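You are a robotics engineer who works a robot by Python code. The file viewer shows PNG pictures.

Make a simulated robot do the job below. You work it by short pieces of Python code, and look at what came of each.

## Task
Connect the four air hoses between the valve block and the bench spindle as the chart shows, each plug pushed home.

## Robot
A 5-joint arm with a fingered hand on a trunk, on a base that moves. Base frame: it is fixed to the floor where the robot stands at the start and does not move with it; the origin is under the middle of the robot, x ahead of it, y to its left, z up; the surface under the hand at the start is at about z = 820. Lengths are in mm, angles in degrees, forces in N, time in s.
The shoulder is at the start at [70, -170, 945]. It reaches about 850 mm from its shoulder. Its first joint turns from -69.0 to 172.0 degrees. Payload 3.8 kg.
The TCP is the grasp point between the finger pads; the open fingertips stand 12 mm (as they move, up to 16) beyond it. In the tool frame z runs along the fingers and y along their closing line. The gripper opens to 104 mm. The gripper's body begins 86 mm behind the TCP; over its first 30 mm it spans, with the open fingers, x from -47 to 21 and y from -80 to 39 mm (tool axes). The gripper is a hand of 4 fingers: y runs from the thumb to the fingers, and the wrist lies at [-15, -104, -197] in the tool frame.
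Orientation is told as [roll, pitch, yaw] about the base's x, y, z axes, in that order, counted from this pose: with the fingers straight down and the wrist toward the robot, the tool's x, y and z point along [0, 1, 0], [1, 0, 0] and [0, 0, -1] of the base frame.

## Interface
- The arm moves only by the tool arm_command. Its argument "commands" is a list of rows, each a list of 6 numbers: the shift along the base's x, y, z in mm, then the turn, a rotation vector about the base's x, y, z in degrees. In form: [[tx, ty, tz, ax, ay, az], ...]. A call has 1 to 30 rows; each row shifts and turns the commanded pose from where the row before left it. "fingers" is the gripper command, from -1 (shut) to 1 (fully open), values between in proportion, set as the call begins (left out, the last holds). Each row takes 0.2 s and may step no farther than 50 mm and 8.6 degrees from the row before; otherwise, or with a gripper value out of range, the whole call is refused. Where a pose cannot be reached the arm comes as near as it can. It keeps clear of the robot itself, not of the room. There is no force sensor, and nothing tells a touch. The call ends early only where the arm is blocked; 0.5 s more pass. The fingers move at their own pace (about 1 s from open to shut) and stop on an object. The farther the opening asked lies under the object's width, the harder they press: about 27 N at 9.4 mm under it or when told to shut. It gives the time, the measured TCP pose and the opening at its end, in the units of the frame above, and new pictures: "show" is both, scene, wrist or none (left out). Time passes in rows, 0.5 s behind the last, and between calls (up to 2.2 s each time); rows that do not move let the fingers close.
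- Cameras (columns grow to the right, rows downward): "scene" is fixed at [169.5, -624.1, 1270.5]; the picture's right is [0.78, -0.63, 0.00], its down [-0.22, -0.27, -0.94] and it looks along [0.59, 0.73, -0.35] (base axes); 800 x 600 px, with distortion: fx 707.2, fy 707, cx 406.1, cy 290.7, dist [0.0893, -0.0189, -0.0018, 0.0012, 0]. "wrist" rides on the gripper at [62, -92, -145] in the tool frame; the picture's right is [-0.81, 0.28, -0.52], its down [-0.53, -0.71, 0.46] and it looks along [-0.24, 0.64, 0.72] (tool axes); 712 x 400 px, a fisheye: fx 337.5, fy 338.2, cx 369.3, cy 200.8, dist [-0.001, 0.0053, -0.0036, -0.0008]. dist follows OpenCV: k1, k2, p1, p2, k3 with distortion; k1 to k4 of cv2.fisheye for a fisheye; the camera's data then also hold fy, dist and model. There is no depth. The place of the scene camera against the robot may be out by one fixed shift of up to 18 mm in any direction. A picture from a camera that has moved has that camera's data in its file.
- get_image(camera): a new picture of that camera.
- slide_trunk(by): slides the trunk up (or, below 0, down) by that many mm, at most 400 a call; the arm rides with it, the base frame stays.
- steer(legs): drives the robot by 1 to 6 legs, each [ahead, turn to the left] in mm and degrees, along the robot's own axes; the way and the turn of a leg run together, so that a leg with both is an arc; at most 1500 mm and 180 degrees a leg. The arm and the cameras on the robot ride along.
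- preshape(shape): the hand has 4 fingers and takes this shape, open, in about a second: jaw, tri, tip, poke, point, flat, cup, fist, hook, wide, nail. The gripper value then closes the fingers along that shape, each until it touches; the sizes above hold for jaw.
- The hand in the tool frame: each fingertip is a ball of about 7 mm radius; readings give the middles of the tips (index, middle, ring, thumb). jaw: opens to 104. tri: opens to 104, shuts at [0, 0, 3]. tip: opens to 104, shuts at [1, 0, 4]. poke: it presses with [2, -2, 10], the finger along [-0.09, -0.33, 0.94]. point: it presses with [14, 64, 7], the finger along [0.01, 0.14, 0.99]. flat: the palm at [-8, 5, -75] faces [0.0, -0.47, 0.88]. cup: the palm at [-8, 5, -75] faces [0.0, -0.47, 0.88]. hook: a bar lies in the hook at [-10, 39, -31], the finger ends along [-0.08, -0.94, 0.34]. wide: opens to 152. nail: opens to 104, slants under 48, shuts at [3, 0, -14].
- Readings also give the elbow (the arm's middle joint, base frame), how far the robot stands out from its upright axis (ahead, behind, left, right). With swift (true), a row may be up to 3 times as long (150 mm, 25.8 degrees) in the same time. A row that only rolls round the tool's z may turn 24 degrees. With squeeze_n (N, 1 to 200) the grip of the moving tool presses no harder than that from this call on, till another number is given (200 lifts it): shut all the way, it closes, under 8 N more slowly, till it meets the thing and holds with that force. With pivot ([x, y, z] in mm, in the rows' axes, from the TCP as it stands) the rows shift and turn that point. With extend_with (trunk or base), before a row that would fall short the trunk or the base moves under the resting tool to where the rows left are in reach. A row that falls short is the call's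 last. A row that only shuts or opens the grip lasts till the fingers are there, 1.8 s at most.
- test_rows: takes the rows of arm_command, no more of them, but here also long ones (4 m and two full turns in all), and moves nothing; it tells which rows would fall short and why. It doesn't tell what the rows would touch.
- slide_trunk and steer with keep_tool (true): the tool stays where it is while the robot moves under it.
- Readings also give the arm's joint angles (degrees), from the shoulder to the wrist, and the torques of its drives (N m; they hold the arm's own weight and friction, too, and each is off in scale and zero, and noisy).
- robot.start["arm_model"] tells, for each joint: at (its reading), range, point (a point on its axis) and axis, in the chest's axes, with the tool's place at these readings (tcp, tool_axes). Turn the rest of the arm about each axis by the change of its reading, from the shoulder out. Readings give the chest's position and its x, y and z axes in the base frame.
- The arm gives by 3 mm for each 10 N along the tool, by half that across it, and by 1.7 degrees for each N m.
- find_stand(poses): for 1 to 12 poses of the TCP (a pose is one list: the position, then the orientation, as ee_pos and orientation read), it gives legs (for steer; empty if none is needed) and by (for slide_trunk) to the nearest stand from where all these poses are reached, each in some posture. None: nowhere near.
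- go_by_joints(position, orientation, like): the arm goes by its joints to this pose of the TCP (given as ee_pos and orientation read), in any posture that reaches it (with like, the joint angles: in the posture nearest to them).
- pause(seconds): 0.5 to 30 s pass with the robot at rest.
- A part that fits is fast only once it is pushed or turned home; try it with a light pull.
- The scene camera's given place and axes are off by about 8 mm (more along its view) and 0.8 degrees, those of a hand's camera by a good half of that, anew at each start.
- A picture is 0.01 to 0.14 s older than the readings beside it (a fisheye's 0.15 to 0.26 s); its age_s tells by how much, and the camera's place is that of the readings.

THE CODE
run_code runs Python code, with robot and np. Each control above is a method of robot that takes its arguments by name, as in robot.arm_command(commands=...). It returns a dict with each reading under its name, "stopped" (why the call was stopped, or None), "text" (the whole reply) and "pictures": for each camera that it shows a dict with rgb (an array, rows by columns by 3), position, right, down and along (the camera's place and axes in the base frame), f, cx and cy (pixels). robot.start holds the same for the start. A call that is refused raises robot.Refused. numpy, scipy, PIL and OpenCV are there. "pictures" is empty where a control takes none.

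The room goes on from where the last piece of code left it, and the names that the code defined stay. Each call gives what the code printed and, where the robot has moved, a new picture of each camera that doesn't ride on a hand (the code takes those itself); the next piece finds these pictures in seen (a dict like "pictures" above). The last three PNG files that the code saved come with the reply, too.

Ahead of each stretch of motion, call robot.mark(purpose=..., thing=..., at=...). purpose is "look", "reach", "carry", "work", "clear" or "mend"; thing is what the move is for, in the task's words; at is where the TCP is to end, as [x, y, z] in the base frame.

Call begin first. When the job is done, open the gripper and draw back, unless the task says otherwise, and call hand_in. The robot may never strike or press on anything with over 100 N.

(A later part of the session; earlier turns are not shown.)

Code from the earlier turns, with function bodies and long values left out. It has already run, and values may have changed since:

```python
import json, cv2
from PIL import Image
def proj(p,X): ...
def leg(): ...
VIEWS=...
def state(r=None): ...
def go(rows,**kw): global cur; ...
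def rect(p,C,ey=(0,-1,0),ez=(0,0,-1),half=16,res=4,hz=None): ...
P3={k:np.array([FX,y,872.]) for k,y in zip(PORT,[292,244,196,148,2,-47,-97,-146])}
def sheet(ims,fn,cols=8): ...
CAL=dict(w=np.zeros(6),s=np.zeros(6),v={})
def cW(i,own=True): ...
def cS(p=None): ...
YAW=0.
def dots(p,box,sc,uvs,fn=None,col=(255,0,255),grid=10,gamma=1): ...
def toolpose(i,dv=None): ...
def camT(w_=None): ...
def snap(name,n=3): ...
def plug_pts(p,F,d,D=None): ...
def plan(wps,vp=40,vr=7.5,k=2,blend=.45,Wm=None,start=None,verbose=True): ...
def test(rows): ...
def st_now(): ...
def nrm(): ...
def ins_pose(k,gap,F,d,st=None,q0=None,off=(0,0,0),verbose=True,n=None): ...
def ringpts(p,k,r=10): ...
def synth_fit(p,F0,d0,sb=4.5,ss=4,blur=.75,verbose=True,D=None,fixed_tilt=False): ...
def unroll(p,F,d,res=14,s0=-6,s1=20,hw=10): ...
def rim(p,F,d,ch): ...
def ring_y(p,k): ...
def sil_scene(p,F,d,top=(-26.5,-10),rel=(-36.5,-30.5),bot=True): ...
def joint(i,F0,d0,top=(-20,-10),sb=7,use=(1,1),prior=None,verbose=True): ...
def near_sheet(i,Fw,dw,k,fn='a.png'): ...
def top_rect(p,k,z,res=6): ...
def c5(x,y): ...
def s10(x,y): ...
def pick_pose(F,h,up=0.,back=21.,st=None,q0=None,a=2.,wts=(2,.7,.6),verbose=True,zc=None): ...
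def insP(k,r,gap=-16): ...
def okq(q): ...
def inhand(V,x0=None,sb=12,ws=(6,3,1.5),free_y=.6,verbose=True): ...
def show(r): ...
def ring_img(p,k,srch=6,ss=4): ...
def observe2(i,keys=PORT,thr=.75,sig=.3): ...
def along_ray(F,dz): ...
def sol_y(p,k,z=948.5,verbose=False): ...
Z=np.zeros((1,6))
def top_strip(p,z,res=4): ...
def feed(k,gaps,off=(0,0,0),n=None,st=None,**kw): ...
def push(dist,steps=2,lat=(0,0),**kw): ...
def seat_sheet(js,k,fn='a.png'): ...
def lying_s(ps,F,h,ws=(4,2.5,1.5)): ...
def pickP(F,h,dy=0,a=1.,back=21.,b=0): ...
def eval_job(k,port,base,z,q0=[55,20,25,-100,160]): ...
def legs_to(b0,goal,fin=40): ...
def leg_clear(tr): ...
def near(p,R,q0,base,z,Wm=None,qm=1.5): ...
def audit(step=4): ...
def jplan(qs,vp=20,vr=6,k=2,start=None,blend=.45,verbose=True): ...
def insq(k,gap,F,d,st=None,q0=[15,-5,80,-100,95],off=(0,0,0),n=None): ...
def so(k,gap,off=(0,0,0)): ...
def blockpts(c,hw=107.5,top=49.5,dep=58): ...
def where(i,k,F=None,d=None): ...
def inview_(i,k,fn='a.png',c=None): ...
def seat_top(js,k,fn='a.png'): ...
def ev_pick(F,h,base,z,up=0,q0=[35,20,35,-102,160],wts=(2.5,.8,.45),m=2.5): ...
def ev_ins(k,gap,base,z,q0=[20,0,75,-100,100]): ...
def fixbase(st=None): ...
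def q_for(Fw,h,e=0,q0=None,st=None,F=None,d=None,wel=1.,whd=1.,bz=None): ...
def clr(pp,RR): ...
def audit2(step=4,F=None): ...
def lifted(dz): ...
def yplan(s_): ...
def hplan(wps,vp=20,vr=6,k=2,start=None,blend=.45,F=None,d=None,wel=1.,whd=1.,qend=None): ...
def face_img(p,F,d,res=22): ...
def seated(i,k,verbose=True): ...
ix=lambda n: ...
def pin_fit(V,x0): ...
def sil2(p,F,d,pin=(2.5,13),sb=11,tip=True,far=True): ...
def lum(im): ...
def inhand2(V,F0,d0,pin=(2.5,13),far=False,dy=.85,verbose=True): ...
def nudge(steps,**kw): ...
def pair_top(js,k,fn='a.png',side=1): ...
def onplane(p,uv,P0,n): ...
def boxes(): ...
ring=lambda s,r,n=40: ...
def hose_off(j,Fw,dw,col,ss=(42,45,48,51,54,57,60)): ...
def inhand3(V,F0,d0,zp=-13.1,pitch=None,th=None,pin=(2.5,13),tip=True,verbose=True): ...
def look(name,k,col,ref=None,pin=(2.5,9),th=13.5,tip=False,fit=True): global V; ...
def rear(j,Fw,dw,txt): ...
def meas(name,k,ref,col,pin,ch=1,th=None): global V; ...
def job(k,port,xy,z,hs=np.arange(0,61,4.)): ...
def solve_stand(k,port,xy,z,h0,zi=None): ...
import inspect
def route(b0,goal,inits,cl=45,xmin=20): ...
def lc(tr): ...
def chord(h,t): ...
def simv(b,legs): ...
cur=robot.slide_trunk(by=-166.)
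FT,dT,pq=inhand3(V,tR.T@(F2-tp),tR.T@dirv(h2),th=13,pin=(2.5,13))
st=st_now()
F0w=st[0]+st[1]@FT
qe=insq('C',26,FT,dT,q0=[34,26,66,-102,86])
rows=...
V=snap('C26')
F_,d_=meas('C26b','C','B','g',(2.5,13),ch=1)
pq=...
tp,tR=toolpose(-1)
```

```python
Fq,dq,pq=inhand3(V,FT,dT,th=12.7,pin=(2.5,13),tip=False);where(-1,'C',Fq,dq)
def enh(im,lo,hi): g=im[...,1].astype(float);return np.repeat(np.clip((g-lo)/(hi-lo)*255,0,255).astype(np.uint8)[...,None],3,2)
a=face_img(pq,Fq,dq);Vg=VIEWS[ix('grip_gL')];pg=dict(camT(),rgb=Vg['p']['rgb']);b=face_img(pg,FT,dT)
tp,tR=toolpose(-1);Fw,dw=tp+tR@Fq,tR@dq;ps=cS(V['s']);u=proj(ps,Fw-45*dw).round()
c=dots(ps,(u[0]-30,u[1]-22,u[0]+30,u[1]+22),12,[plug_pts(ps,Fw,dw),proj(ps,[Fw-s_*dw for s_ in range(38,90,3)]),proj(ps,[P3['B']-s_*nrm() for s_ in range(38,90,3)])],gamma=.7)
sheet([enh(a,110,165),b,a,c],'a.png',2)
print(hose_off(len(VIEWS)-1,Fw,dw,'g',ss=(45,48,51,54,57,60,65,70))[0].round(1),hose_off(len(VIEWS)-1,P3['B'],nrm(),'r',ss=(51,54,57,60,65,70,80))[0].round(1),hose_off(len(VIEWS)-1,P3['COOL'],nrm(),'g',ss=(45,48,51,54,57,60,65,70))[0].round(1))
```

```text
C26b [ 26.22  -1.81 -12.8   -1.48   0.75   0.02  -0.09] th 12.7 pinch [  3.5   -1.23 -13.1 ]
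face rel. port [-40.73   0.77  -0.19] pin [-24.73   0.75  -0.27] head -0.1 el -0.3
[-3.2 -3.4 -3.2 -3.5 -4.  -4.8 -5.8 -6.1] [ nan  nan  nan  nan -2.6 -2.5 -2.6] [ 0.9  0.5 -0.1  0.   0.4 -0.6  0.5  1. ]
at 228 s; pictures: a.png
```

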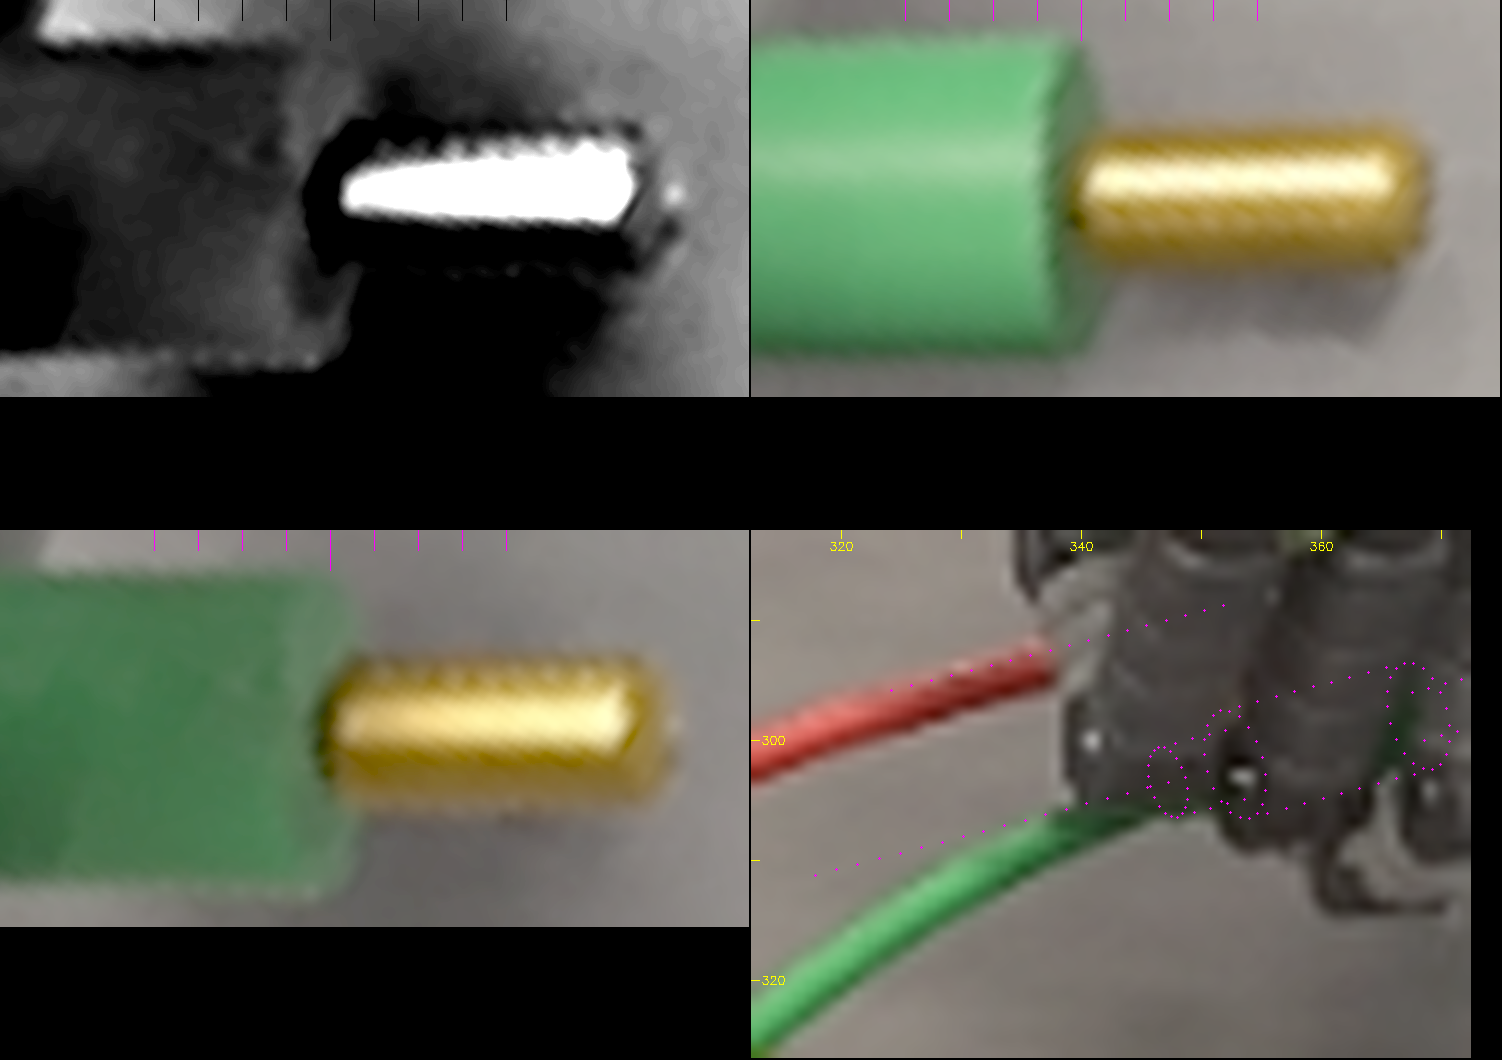

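```python
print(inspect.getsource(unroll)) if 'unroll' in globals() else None
fr=np.mean([robot.get_image(camera='wrist')['pictures']['wrist']['rgb'].astype(float) for _ in range(12)],0)
pq2=dict(pq,rgb=fr.astype(np.float32))
def faceraw(p,F,d,res=22):
    v=F-p['position'];v/=np.linalg.norm(v);a=np.cross(d,v);a/=np.linalg.norm(a);e=np.cross(v,a);e*=np.sign(e@d)
    return rect(p,F,ey=e,ez=a,half=6,hz=9,res=res).astype(float)
def st_(g,lo=None,hi=None):
    lo=np.percentile(g,3) if lo is None else lo;hi=np.percentile(g,97) if hi is None else hi
    return np.repeat(np.clip((g-lo)/(hi-lo)*255,0,255).astype(np.uint8)[...,None],3,2)
A=faceraw(pq2,Fq,dq,36);B=faceraw(dict(pg,rgb=pg['rgb'].astype(np.float32)),FT,dT,36)
lum=lambda X:X@[.299,.587,.114]
print(A[100,::18].round().T)
def ell(im,ths=(13,)):
    im=im.copy()
    for th in ths:
        for t in np.linspace(0,2*np.pi,40): cv2.circle(im,(int(216+36*7*np.sin(np.radians(th))*np.cos(t)),int(324+36*7*np.sin(t))),2,(255,0,255),-1)
    return im
sheet([ell(st_(lum(A),40,75)),ell(st_(A[...,1]-A[...,0],-10,55)),ell(st_(lum(B),40,150)),ell(st_(B[...,1]-B[...,0],-10,100))],'a.png',4)
F2_,d2_,p2_=inhand2(Vg,FT,dT,(2.5,13),far=True)
```

```text
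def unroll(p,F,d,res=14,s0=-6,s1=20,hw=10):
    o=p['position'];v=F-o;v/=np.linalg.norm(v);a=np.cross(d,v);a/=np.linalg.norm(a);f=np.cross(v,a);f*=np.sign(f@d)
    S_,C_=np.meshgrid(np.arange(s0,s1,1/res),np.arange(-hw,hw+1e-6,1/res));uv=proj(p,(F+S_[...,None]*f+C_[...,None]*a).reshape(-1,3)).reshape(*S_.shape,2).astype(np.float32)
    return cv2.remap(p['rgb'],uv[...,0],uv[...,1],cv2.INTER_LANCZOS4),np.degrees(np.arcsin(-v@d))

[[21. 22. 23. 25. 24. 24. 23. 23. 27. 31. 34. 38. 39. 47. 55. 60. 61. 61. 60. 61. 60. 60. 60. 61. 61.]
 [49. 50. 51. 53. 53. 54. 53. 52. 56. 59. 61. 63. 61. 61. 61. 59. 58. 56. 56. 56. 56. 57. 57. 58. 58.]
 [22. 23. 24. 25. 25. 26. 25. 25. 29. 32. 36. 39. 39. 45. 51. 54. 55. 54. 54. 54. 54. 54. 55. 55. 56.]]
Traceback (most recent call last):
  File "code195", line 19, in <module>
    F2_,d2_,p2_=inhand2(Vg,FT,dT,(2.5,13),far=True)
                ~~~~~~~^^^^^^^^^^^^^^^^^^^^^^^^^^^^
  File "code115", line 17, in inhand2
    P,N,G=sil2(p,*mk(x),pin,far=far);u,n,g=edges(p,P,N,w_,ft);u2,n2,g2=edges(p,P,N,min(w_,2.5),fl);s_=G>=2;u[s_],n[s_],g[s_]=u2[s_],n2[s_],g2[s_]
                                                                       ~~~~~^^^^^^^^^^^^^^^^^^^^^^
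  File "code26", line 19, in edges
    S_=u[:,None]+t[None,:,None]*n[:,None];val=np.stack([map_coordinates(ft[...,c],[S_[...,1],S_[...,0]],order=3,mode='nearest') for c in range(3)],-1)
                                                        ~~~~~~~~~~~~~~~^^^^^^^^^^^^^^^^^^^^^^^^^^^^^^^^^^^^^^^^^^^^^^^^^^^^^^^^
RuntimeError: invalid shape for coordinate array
at 228 s; pictures: a.png
```

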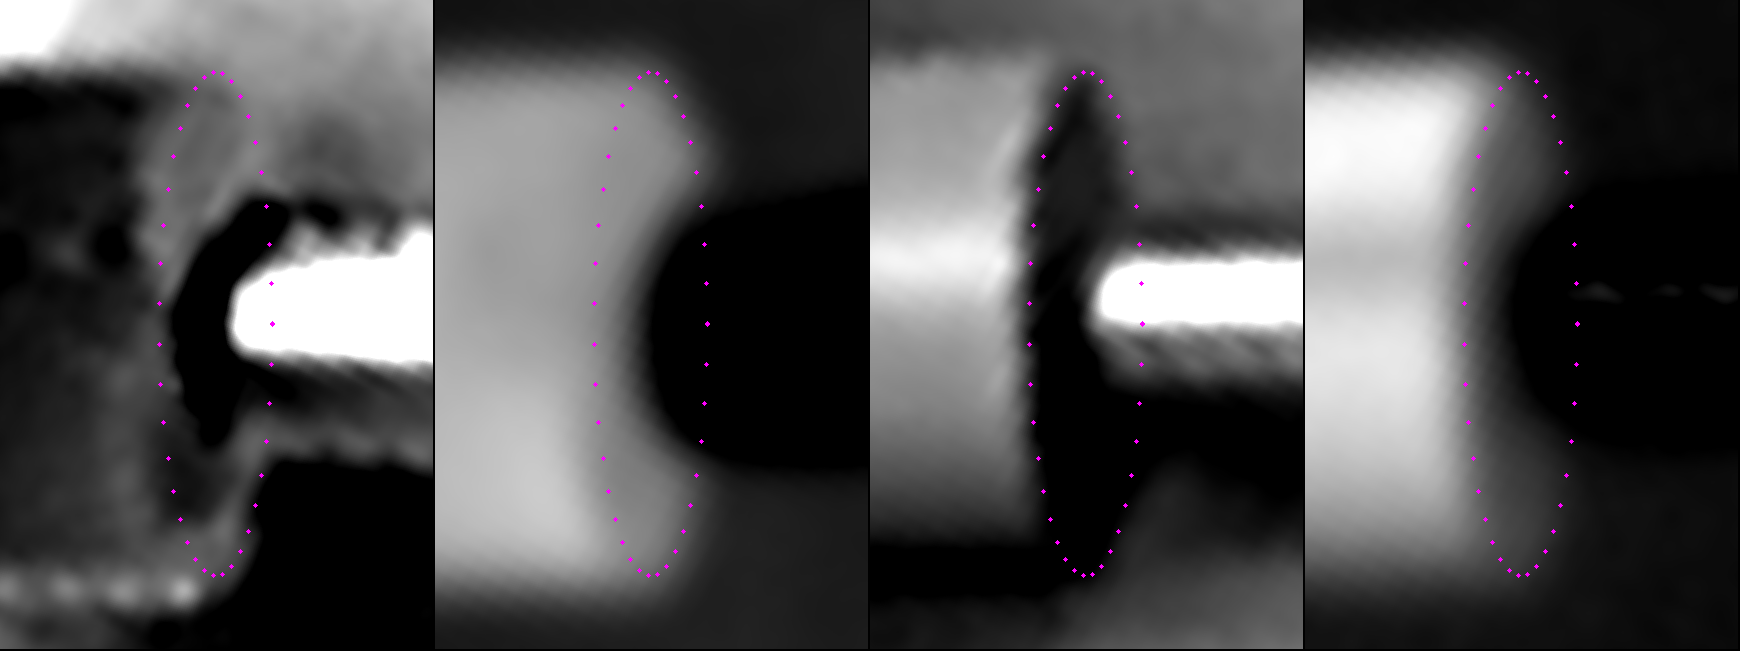

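```python
import linecache
L_=linecache.cache['code115'][2];i0=[i for i,l in enumerate(L_) if l.startswith('def lum')][0];i1=i0+1
while L_[i1].startswith(' '): i1+=1
src=''.join(L_[i0:i1]);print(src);exec(src)
inhand2(Vg,FT,dT,(2.5,13),far=True);inhand2(V,FT,dT,(2.5,13),far=True);inhand2(V,FT,dT,(2.5,13),far=False)
FT,dT,pq=inhand3(V,np.array([26.5,-1.8,-12.8]),dq,th=13.3,pin=(2.5,13),tip=False);where(-1,'C')
robot.mark(purpose='carry',thing='green hose plug to valve port C',at=ins_pose('C',5,FT,dT,q0=state()[2])[0].round().tolist())
feed('C',[19,12,5],off=(0,-.1,-.3))
V=snap('C5');i=len(VIEWS)-1;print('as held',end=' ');where(-1,'C');rf=seated(-1,'B',False);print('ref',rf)
Fq,dq,pq=inhand3(V,FT,dT,th=13.3,pin=(2.5,9),tip=False);where(-1,'C',Fq,dq)
tp,tR=toolpose(-1);Fw,dw=tp+tR@Fq,tR@dq;ps=cS(V['s']);u=proj(ps,Fw-15*dw).round()
sheet([dots(cW(-1),(240,180,420,340),5,[plug_pts(pq,Fq,dq),ringpts(cW(-1),'C',4),plug_pts(cW(-1),P3['B'],nrm())],gamma=.6,grid=50),dots(ps,(u[0]-32,u[1]-25,u[0]+28,u[1]+25),16,[plug_pts(ps,Fw,dw),proj(ps,[Fw-s_*dw for s_ in range(38,90,3)]),ringpts(ps,'C'),ringpts(ps,'D')],gamma=.7)],'a.png',2)
```

```text
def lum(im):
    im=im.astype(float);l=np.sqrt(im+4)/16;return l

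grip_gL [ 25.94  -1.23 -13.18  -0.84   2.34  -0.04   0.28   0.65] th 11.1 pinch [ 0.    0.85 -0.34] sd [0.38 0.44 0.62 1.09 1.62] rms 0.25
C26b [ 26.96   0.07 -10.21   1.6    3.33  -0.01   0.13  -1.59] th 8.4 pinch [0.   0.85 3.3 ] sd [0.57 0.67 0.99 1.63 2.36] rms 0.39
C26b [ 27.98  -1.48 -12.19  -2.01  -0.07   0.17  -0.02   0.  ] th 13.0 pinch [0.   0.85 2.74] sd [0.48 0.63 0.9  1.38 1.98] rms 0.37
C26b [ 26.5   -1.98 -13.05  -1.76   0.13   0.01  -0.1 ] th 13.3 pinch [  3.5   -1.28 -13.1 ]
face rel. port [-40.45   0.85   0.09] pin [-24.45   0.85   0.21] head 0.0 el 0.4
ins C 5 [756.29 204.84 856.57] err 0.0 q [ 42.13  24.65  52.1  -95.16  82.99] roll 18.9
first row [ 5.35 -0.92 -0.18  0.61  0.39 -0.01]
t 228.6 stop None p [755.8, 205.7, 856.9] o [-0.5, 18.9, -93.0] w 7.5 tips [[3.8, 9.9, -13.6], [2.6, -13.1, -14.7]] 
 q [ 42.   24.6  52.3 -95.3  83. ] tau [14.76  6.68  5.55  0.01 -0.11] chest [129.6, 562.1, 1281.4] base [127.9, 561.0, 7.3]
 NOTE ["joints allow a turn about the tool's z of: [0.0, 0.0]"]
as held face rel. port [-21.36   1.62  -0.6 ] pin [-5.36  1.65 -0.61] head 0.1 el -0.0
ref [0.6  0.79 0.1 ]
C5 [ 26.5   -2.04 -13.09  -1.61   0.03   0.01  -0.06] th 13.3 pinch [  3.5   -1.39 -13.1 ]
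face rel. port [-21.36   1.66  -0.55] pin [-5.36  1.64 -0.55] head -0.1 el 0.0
at 229 s; pictures: scene, a.png
```

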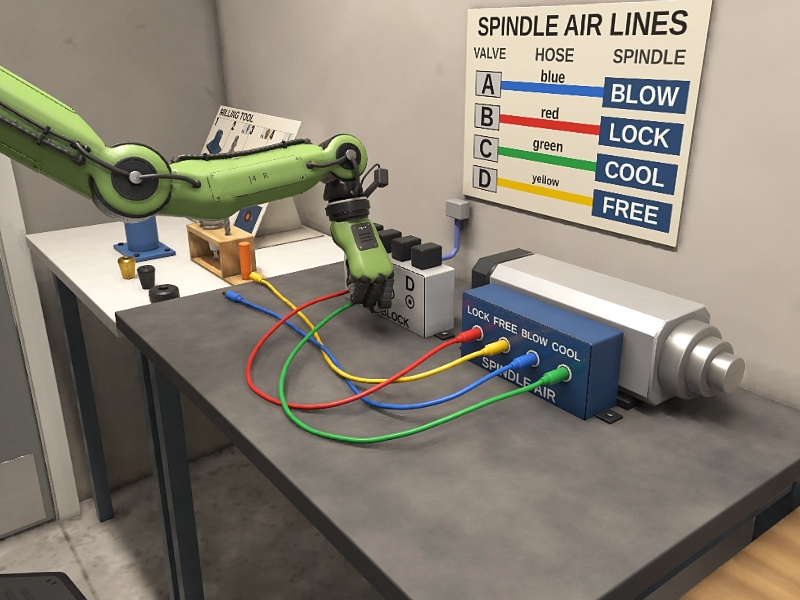

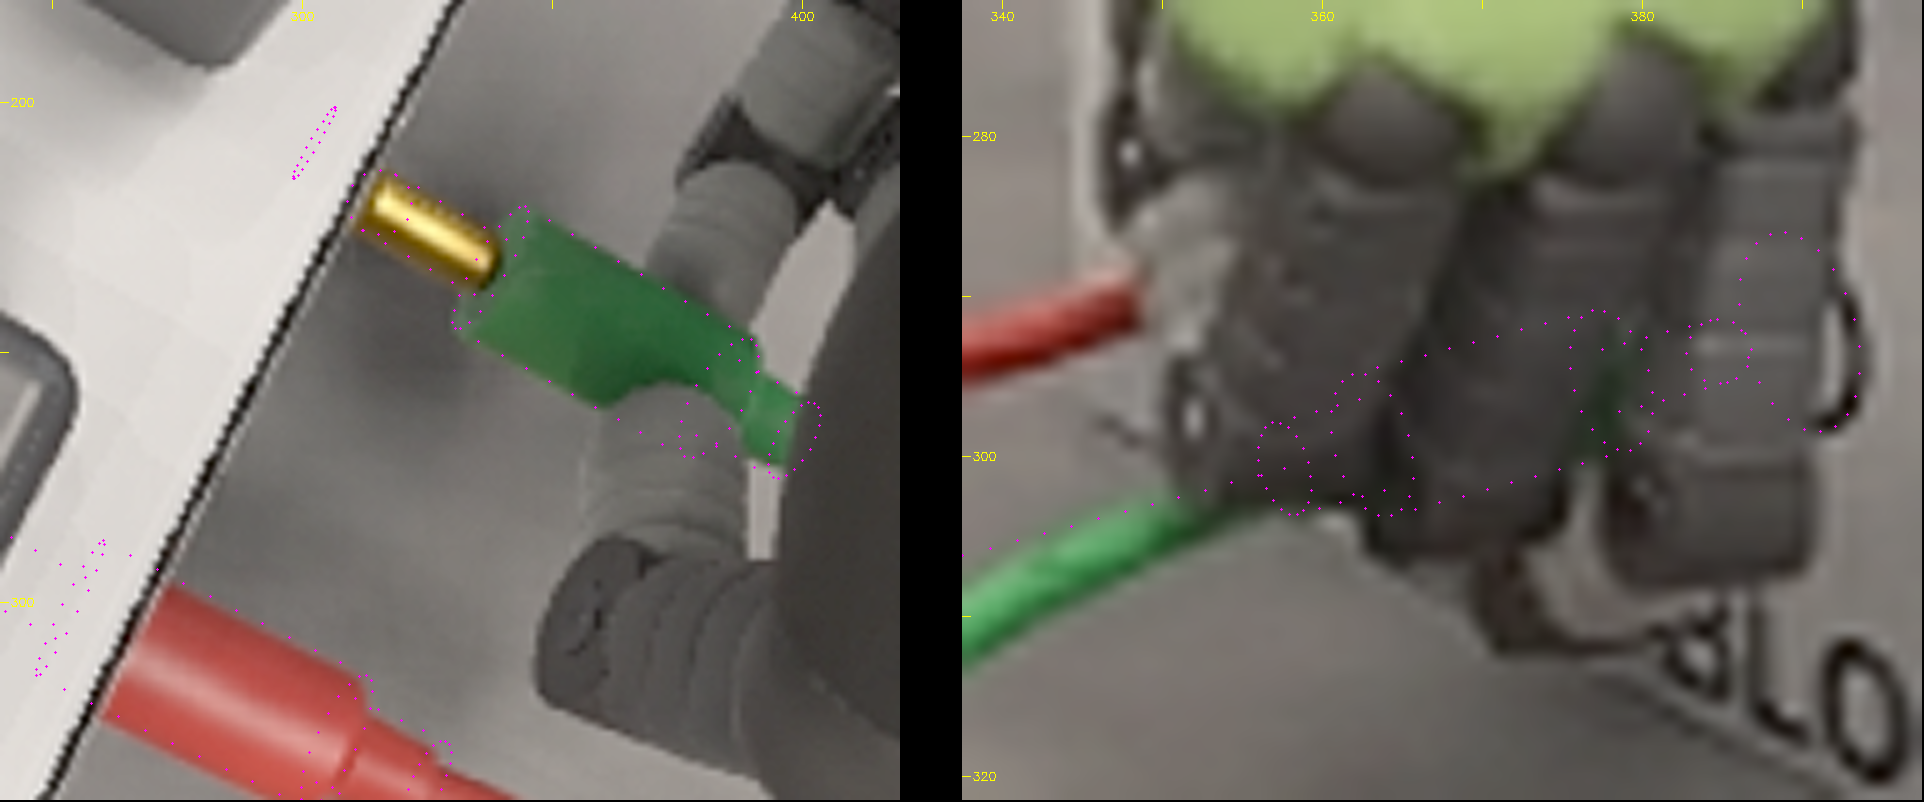

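```python
FT,dT=Fq,dq
robot.mark(purpose='work',thing='green hose plug into valve port C',at=ins_pose('C',-16,FT,dT,q0=state()[2])[0].round().tolist())
nudge([(3,-.9,0),(3,0,0),(3.5,0,0)])
def chk(name,k,ref,th=13.3,pin=(2.5,5),fit=True):
    global V,Fq,dq
    V=snap(name);print('as held',end=' ');where(-1,k);rf=seated(-1,ref,False);print('ref',rf.round(2));pq=dict(camT(),rgb=V['p']['rgb']);Fq,dq=FT,dT
    if fit:
        try: Fq,dq,pq=inhand3(V,FT,dT,th=th,pin=pin,tip=False);where(-1,k,Fq,dq)
        except Exception as e: print('fit failed',e)
    tp,tR=toolpose(-1);Fw,dw=tp+tR@FT,tR@dT;ps=cS(V['s']);u=proj(ps,Fw-15*dw).round()
    sheet([dots(cW(-1),(250,180,430,340),5,[plug_pts(pq,FT,dT),plug_pts(cW(-1),P3[ref],nrm())],gamma=.6,grid=50),dots(ps,(u[0]-32,u[1]-25,u[0]+28,u[1]+25),16,[plug_pts(ps,Fw,dw),proj(ps,[Fw-s_*dw for s_ in range(38,90,3)]),ringpts(ps,k)],gamma=.7)],'a.png',2)
chk('Cin1','C','B')
```

```text
ins C -16 [777.28 204.82 856.68] err 0.0 q [ 49.33  24.2   39.19 -89.2   81.05] roll 21.4
t 229.5 stop None p [766.0, 203.8, 856.3] o [-0.5, 19.9, -92.8] w 7.5 tips [[3.8, 9.9, -13.6], [2.6, -13.1, -14.7]] 
 q [ 45.   24.5  47.1 -92.8  82.1] tau [14.49  6.29  6.17  0.15 -0.08] chest [129.6, 562.2, 1281.4] base [127.9, 561.0, 7.3]
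 NOTE ["joints allow a turn about the tool's z of: [0.0, 0.0]"]
as held face rel. port [-11.55  -0.87  -0.84] pin [ 4.45 -0.85 -0.82] head 0.1 el 0.1
ref [ 1.46 -0.82 -0.05]
Cin1 [ 26.5   -1.79 -13.52  -0.02  -1.04  -0.    -0.12] th 13.3 pinch [  3.5   -1.78 -13.1 ]
face rel. port [-11.56  -1.26  -0.52] pin [ 4.43 -1.76 -0.37] head -1.8 el 0.5
at 230 s; pictures: scene, a.png
```

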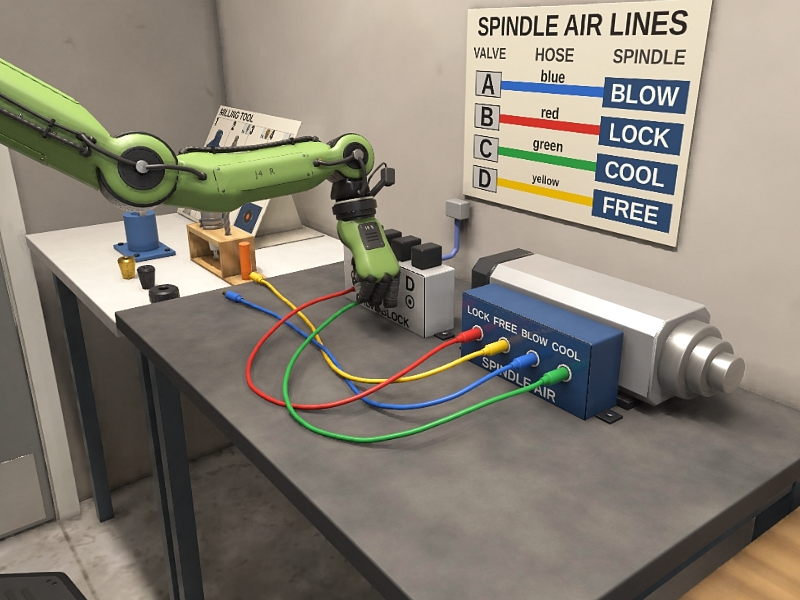

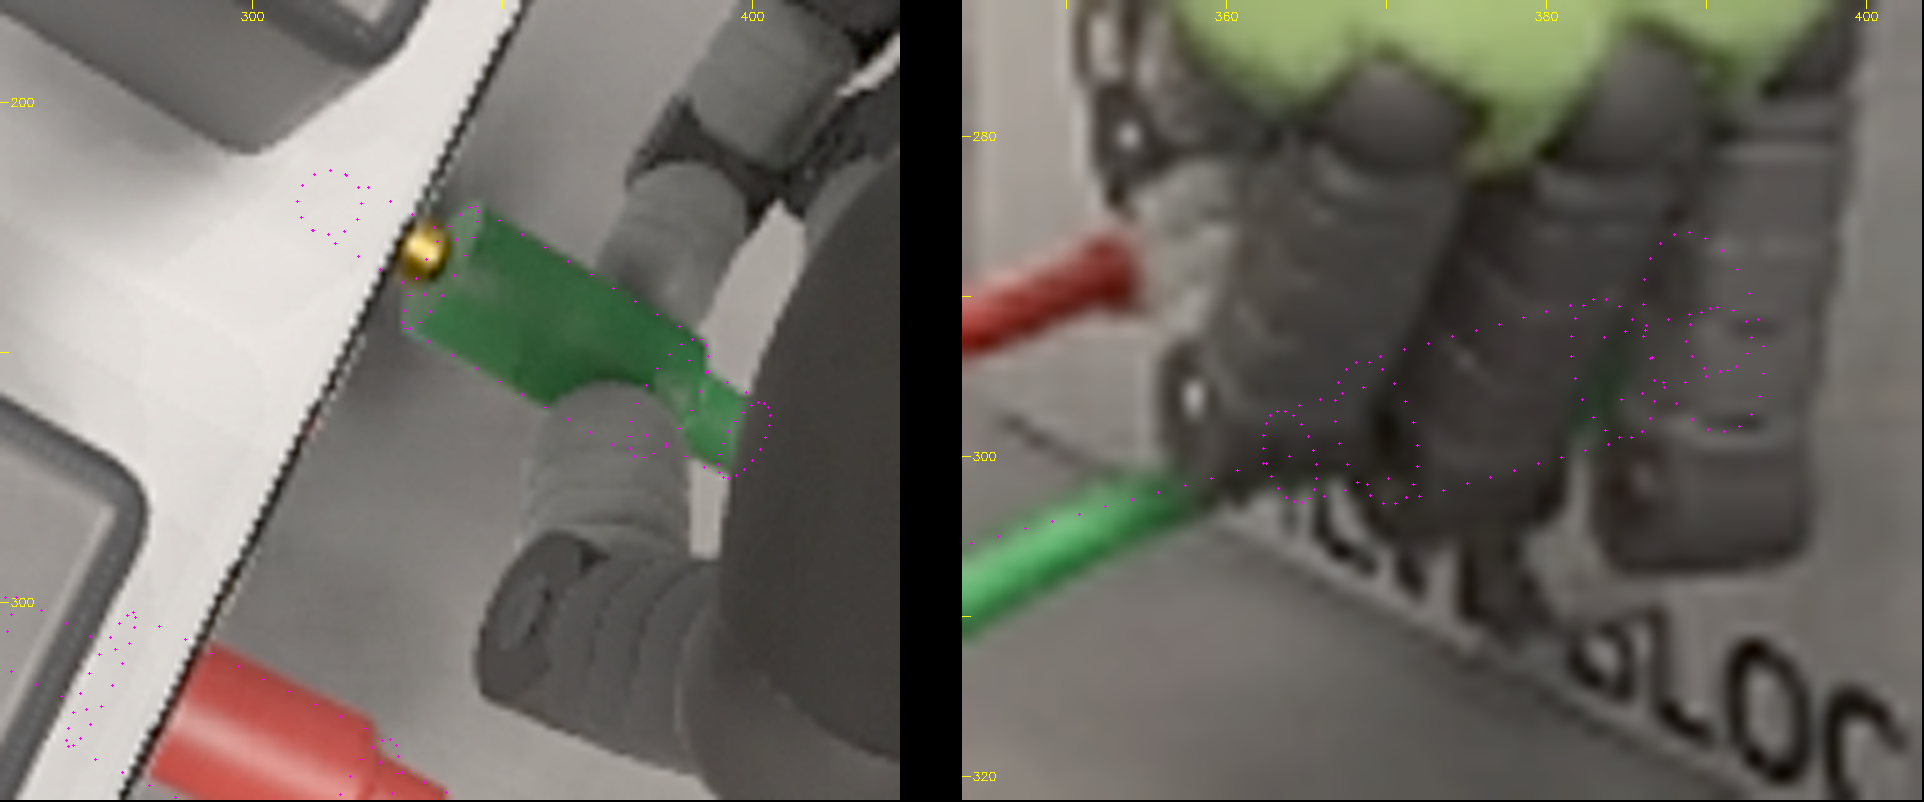

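```python
nudge([(4,0,.2),(4,0,.2),(4,0,.3),(3,0,.3)],fingers=-1,squeeze_n=23)
chk('Cin2','C','B',fit=False)
pair_top([len(VIEWS)-2,len(VIEWS)-1],'C','b.png',side=1)
```

```text
t 230.6 stop None p [775.1, 204.0, 857.3] o [-1.0, 21.8, -93.6] w 7.3 tips [[3.8, 9.9, -13.6], [1.3, -14.1, -15.5]] 
 q [ 50.3  24.1  37.3 -88.7  81.1] tau [20.13  3.97  8.79  2.82  0.18] chest [126.6, 561.3, 1281.4] base [127.7, 561.0, 7.3]
 NOTE ["joints allow a turn about the tool's z of: [0.0, 0.0]"]
as held face rel. port [-1.92 -1.69  0.59] pin [14.08 -1.82  0.51] head -0.5 el -0.3
ref [ 0.84 -0.65 -0.17]
at 231 s; pictures: scene, a.png, b.png
```

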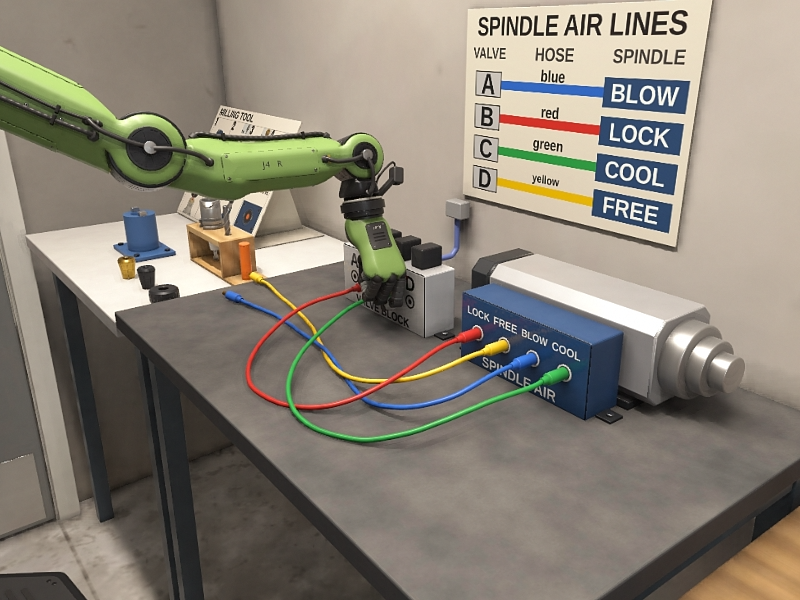

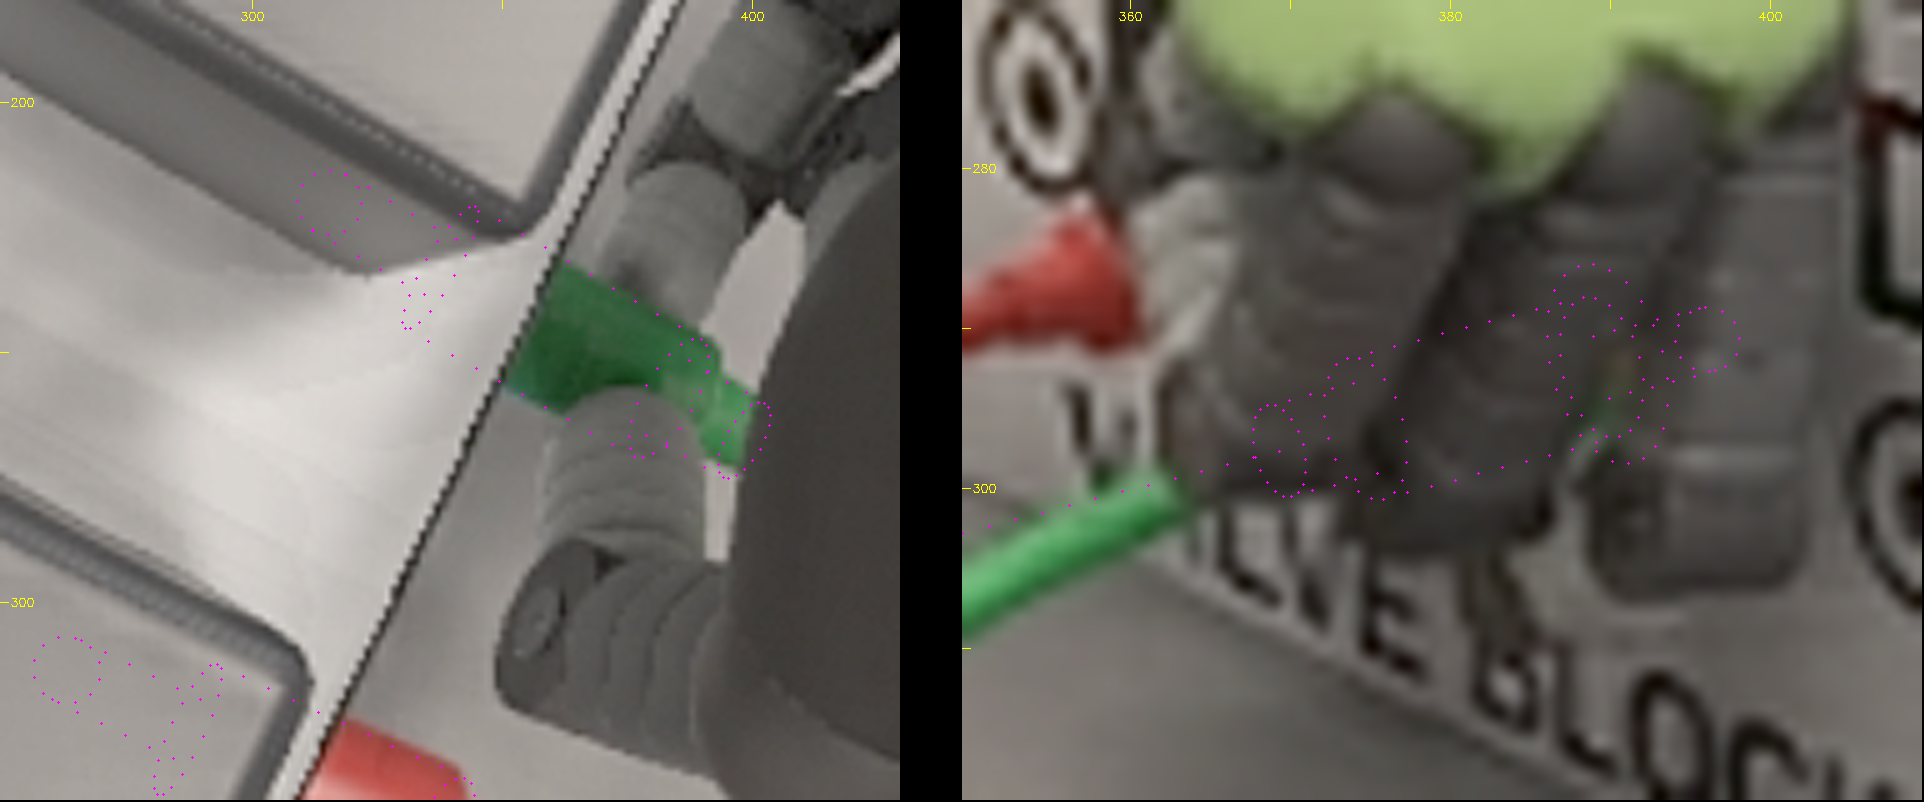

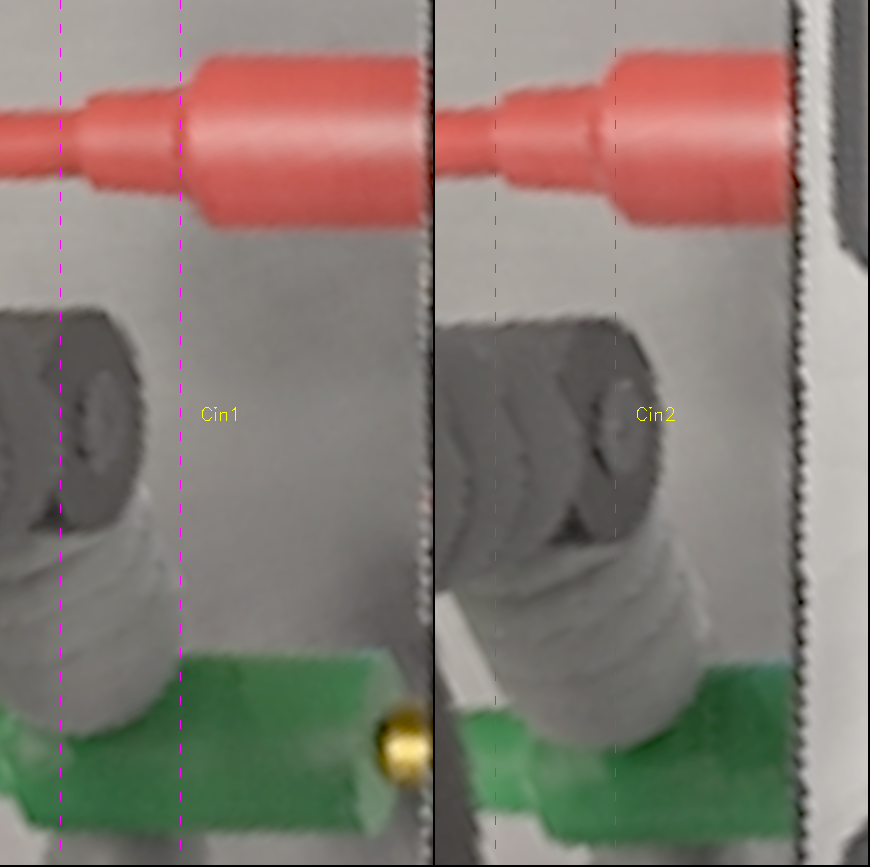

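```python
nudge([(.5,1.6,-.3),(1.5,.3,0),(1.5,.3,0)])
chk('Cin3','C','B',fit=False)
pair_top([len(VIEWS)-2,len(VIEWS)-1],'C','b.png',side=1)
```

```text
t 231.7 stop None p [780.1, 204.9, 857.2] o [-0.6, 22.5, -93.4] w 7.4 tips [[3.8, 9.9, -13.6], [1.7, -12.8, -16.9]] 
 q [ 52.  24.  34. -87.  81.] tau [20.1   3.19  8.3   2.42  0.08] chest [126.5, 561.1, 1281.4] base [127.9, 561.0, 7.3]
 NOTE ["joints allow a turn about the tool's z of: [0.0, 0.0]"]
as held face rel. port [ 2.5  -0.45  0.15] pin [18.5  -0.58  0.15] head -0.5 el -0.0
ref [ 0.61 -0.49  0.09]
at 232 s; pictures: scene, a.png, b.png
```

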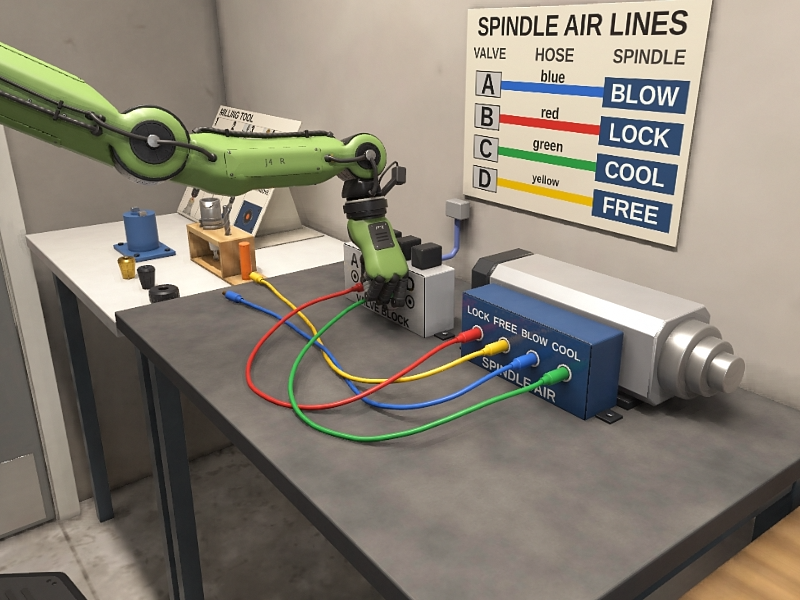

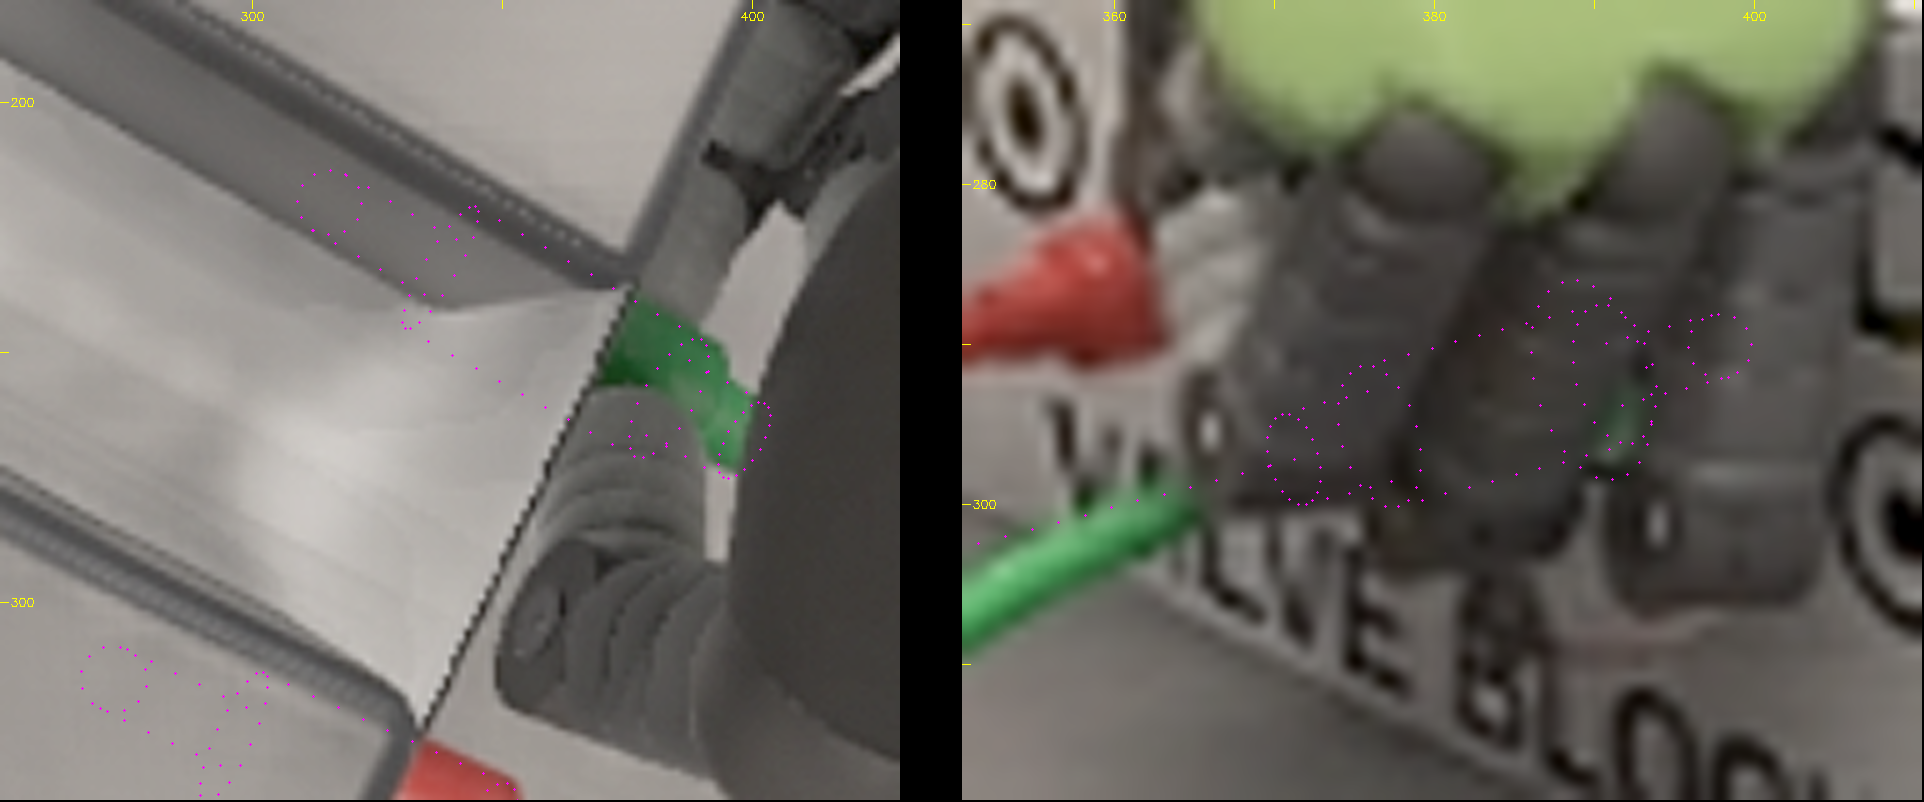

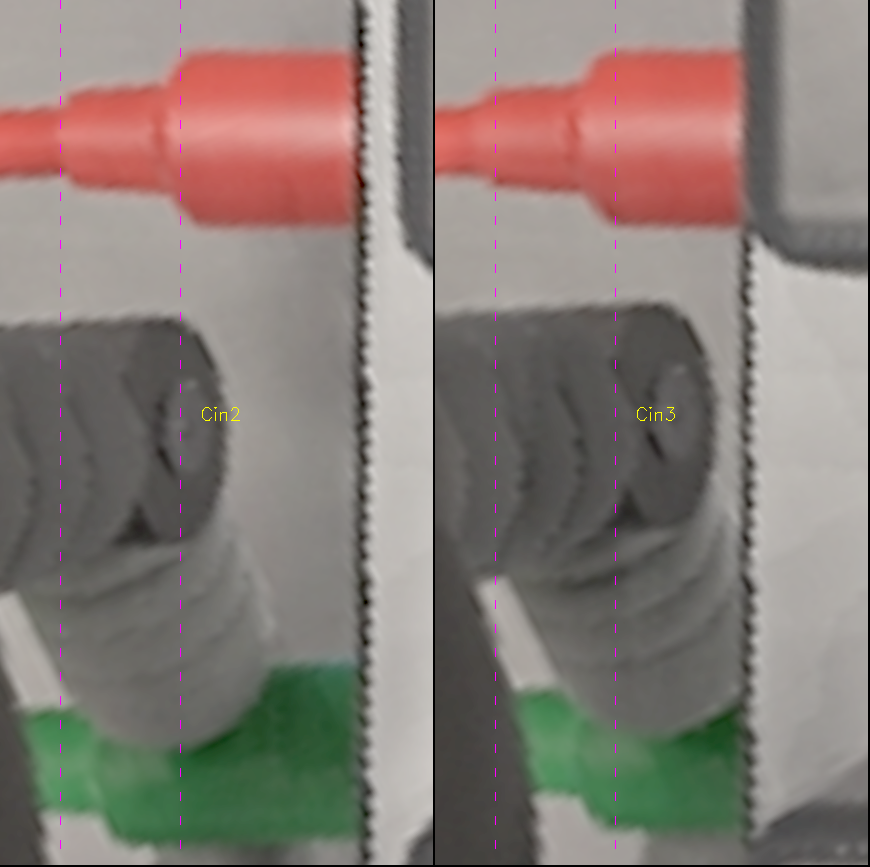

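```python
nudge([(1.5,.3,0),(1.5,.3,0)],fingers=-1,squeeze_n=26)
chk('Cin4','C','B',fit=False)
pair_top([len(VIEWS)-2,len(VIEWS)-1],'C','b.png',side=1)
```

```text
t 232.7 stop None p [781.2, 204.5, 856.7] o [-0.8, 23.1, -93.7] w 7.3 tips [[2.7, 9.9, -12.6], [-0.4, -11.8, -16.3]] 
 q [ 53.7  23.9  30.9 -85.5  80.7] tau [20.6   3.02  9.76  3.51  0.24] chest [124.1, 561.7, 1281.6] base [127.8, 561.0, 7.3]
 NOTE ["joints allow a turn about the tool's z of: [0.0, 0.0]"]
as held face rel. port [ 3.76 -0.35 -0.36] pin [19.76 -0.53 -0.41] head -0.6 el -0.2
ref [ 2.28 -1.91 -3.13]
at 233 s; pictures: scene, a.png, b.png
```

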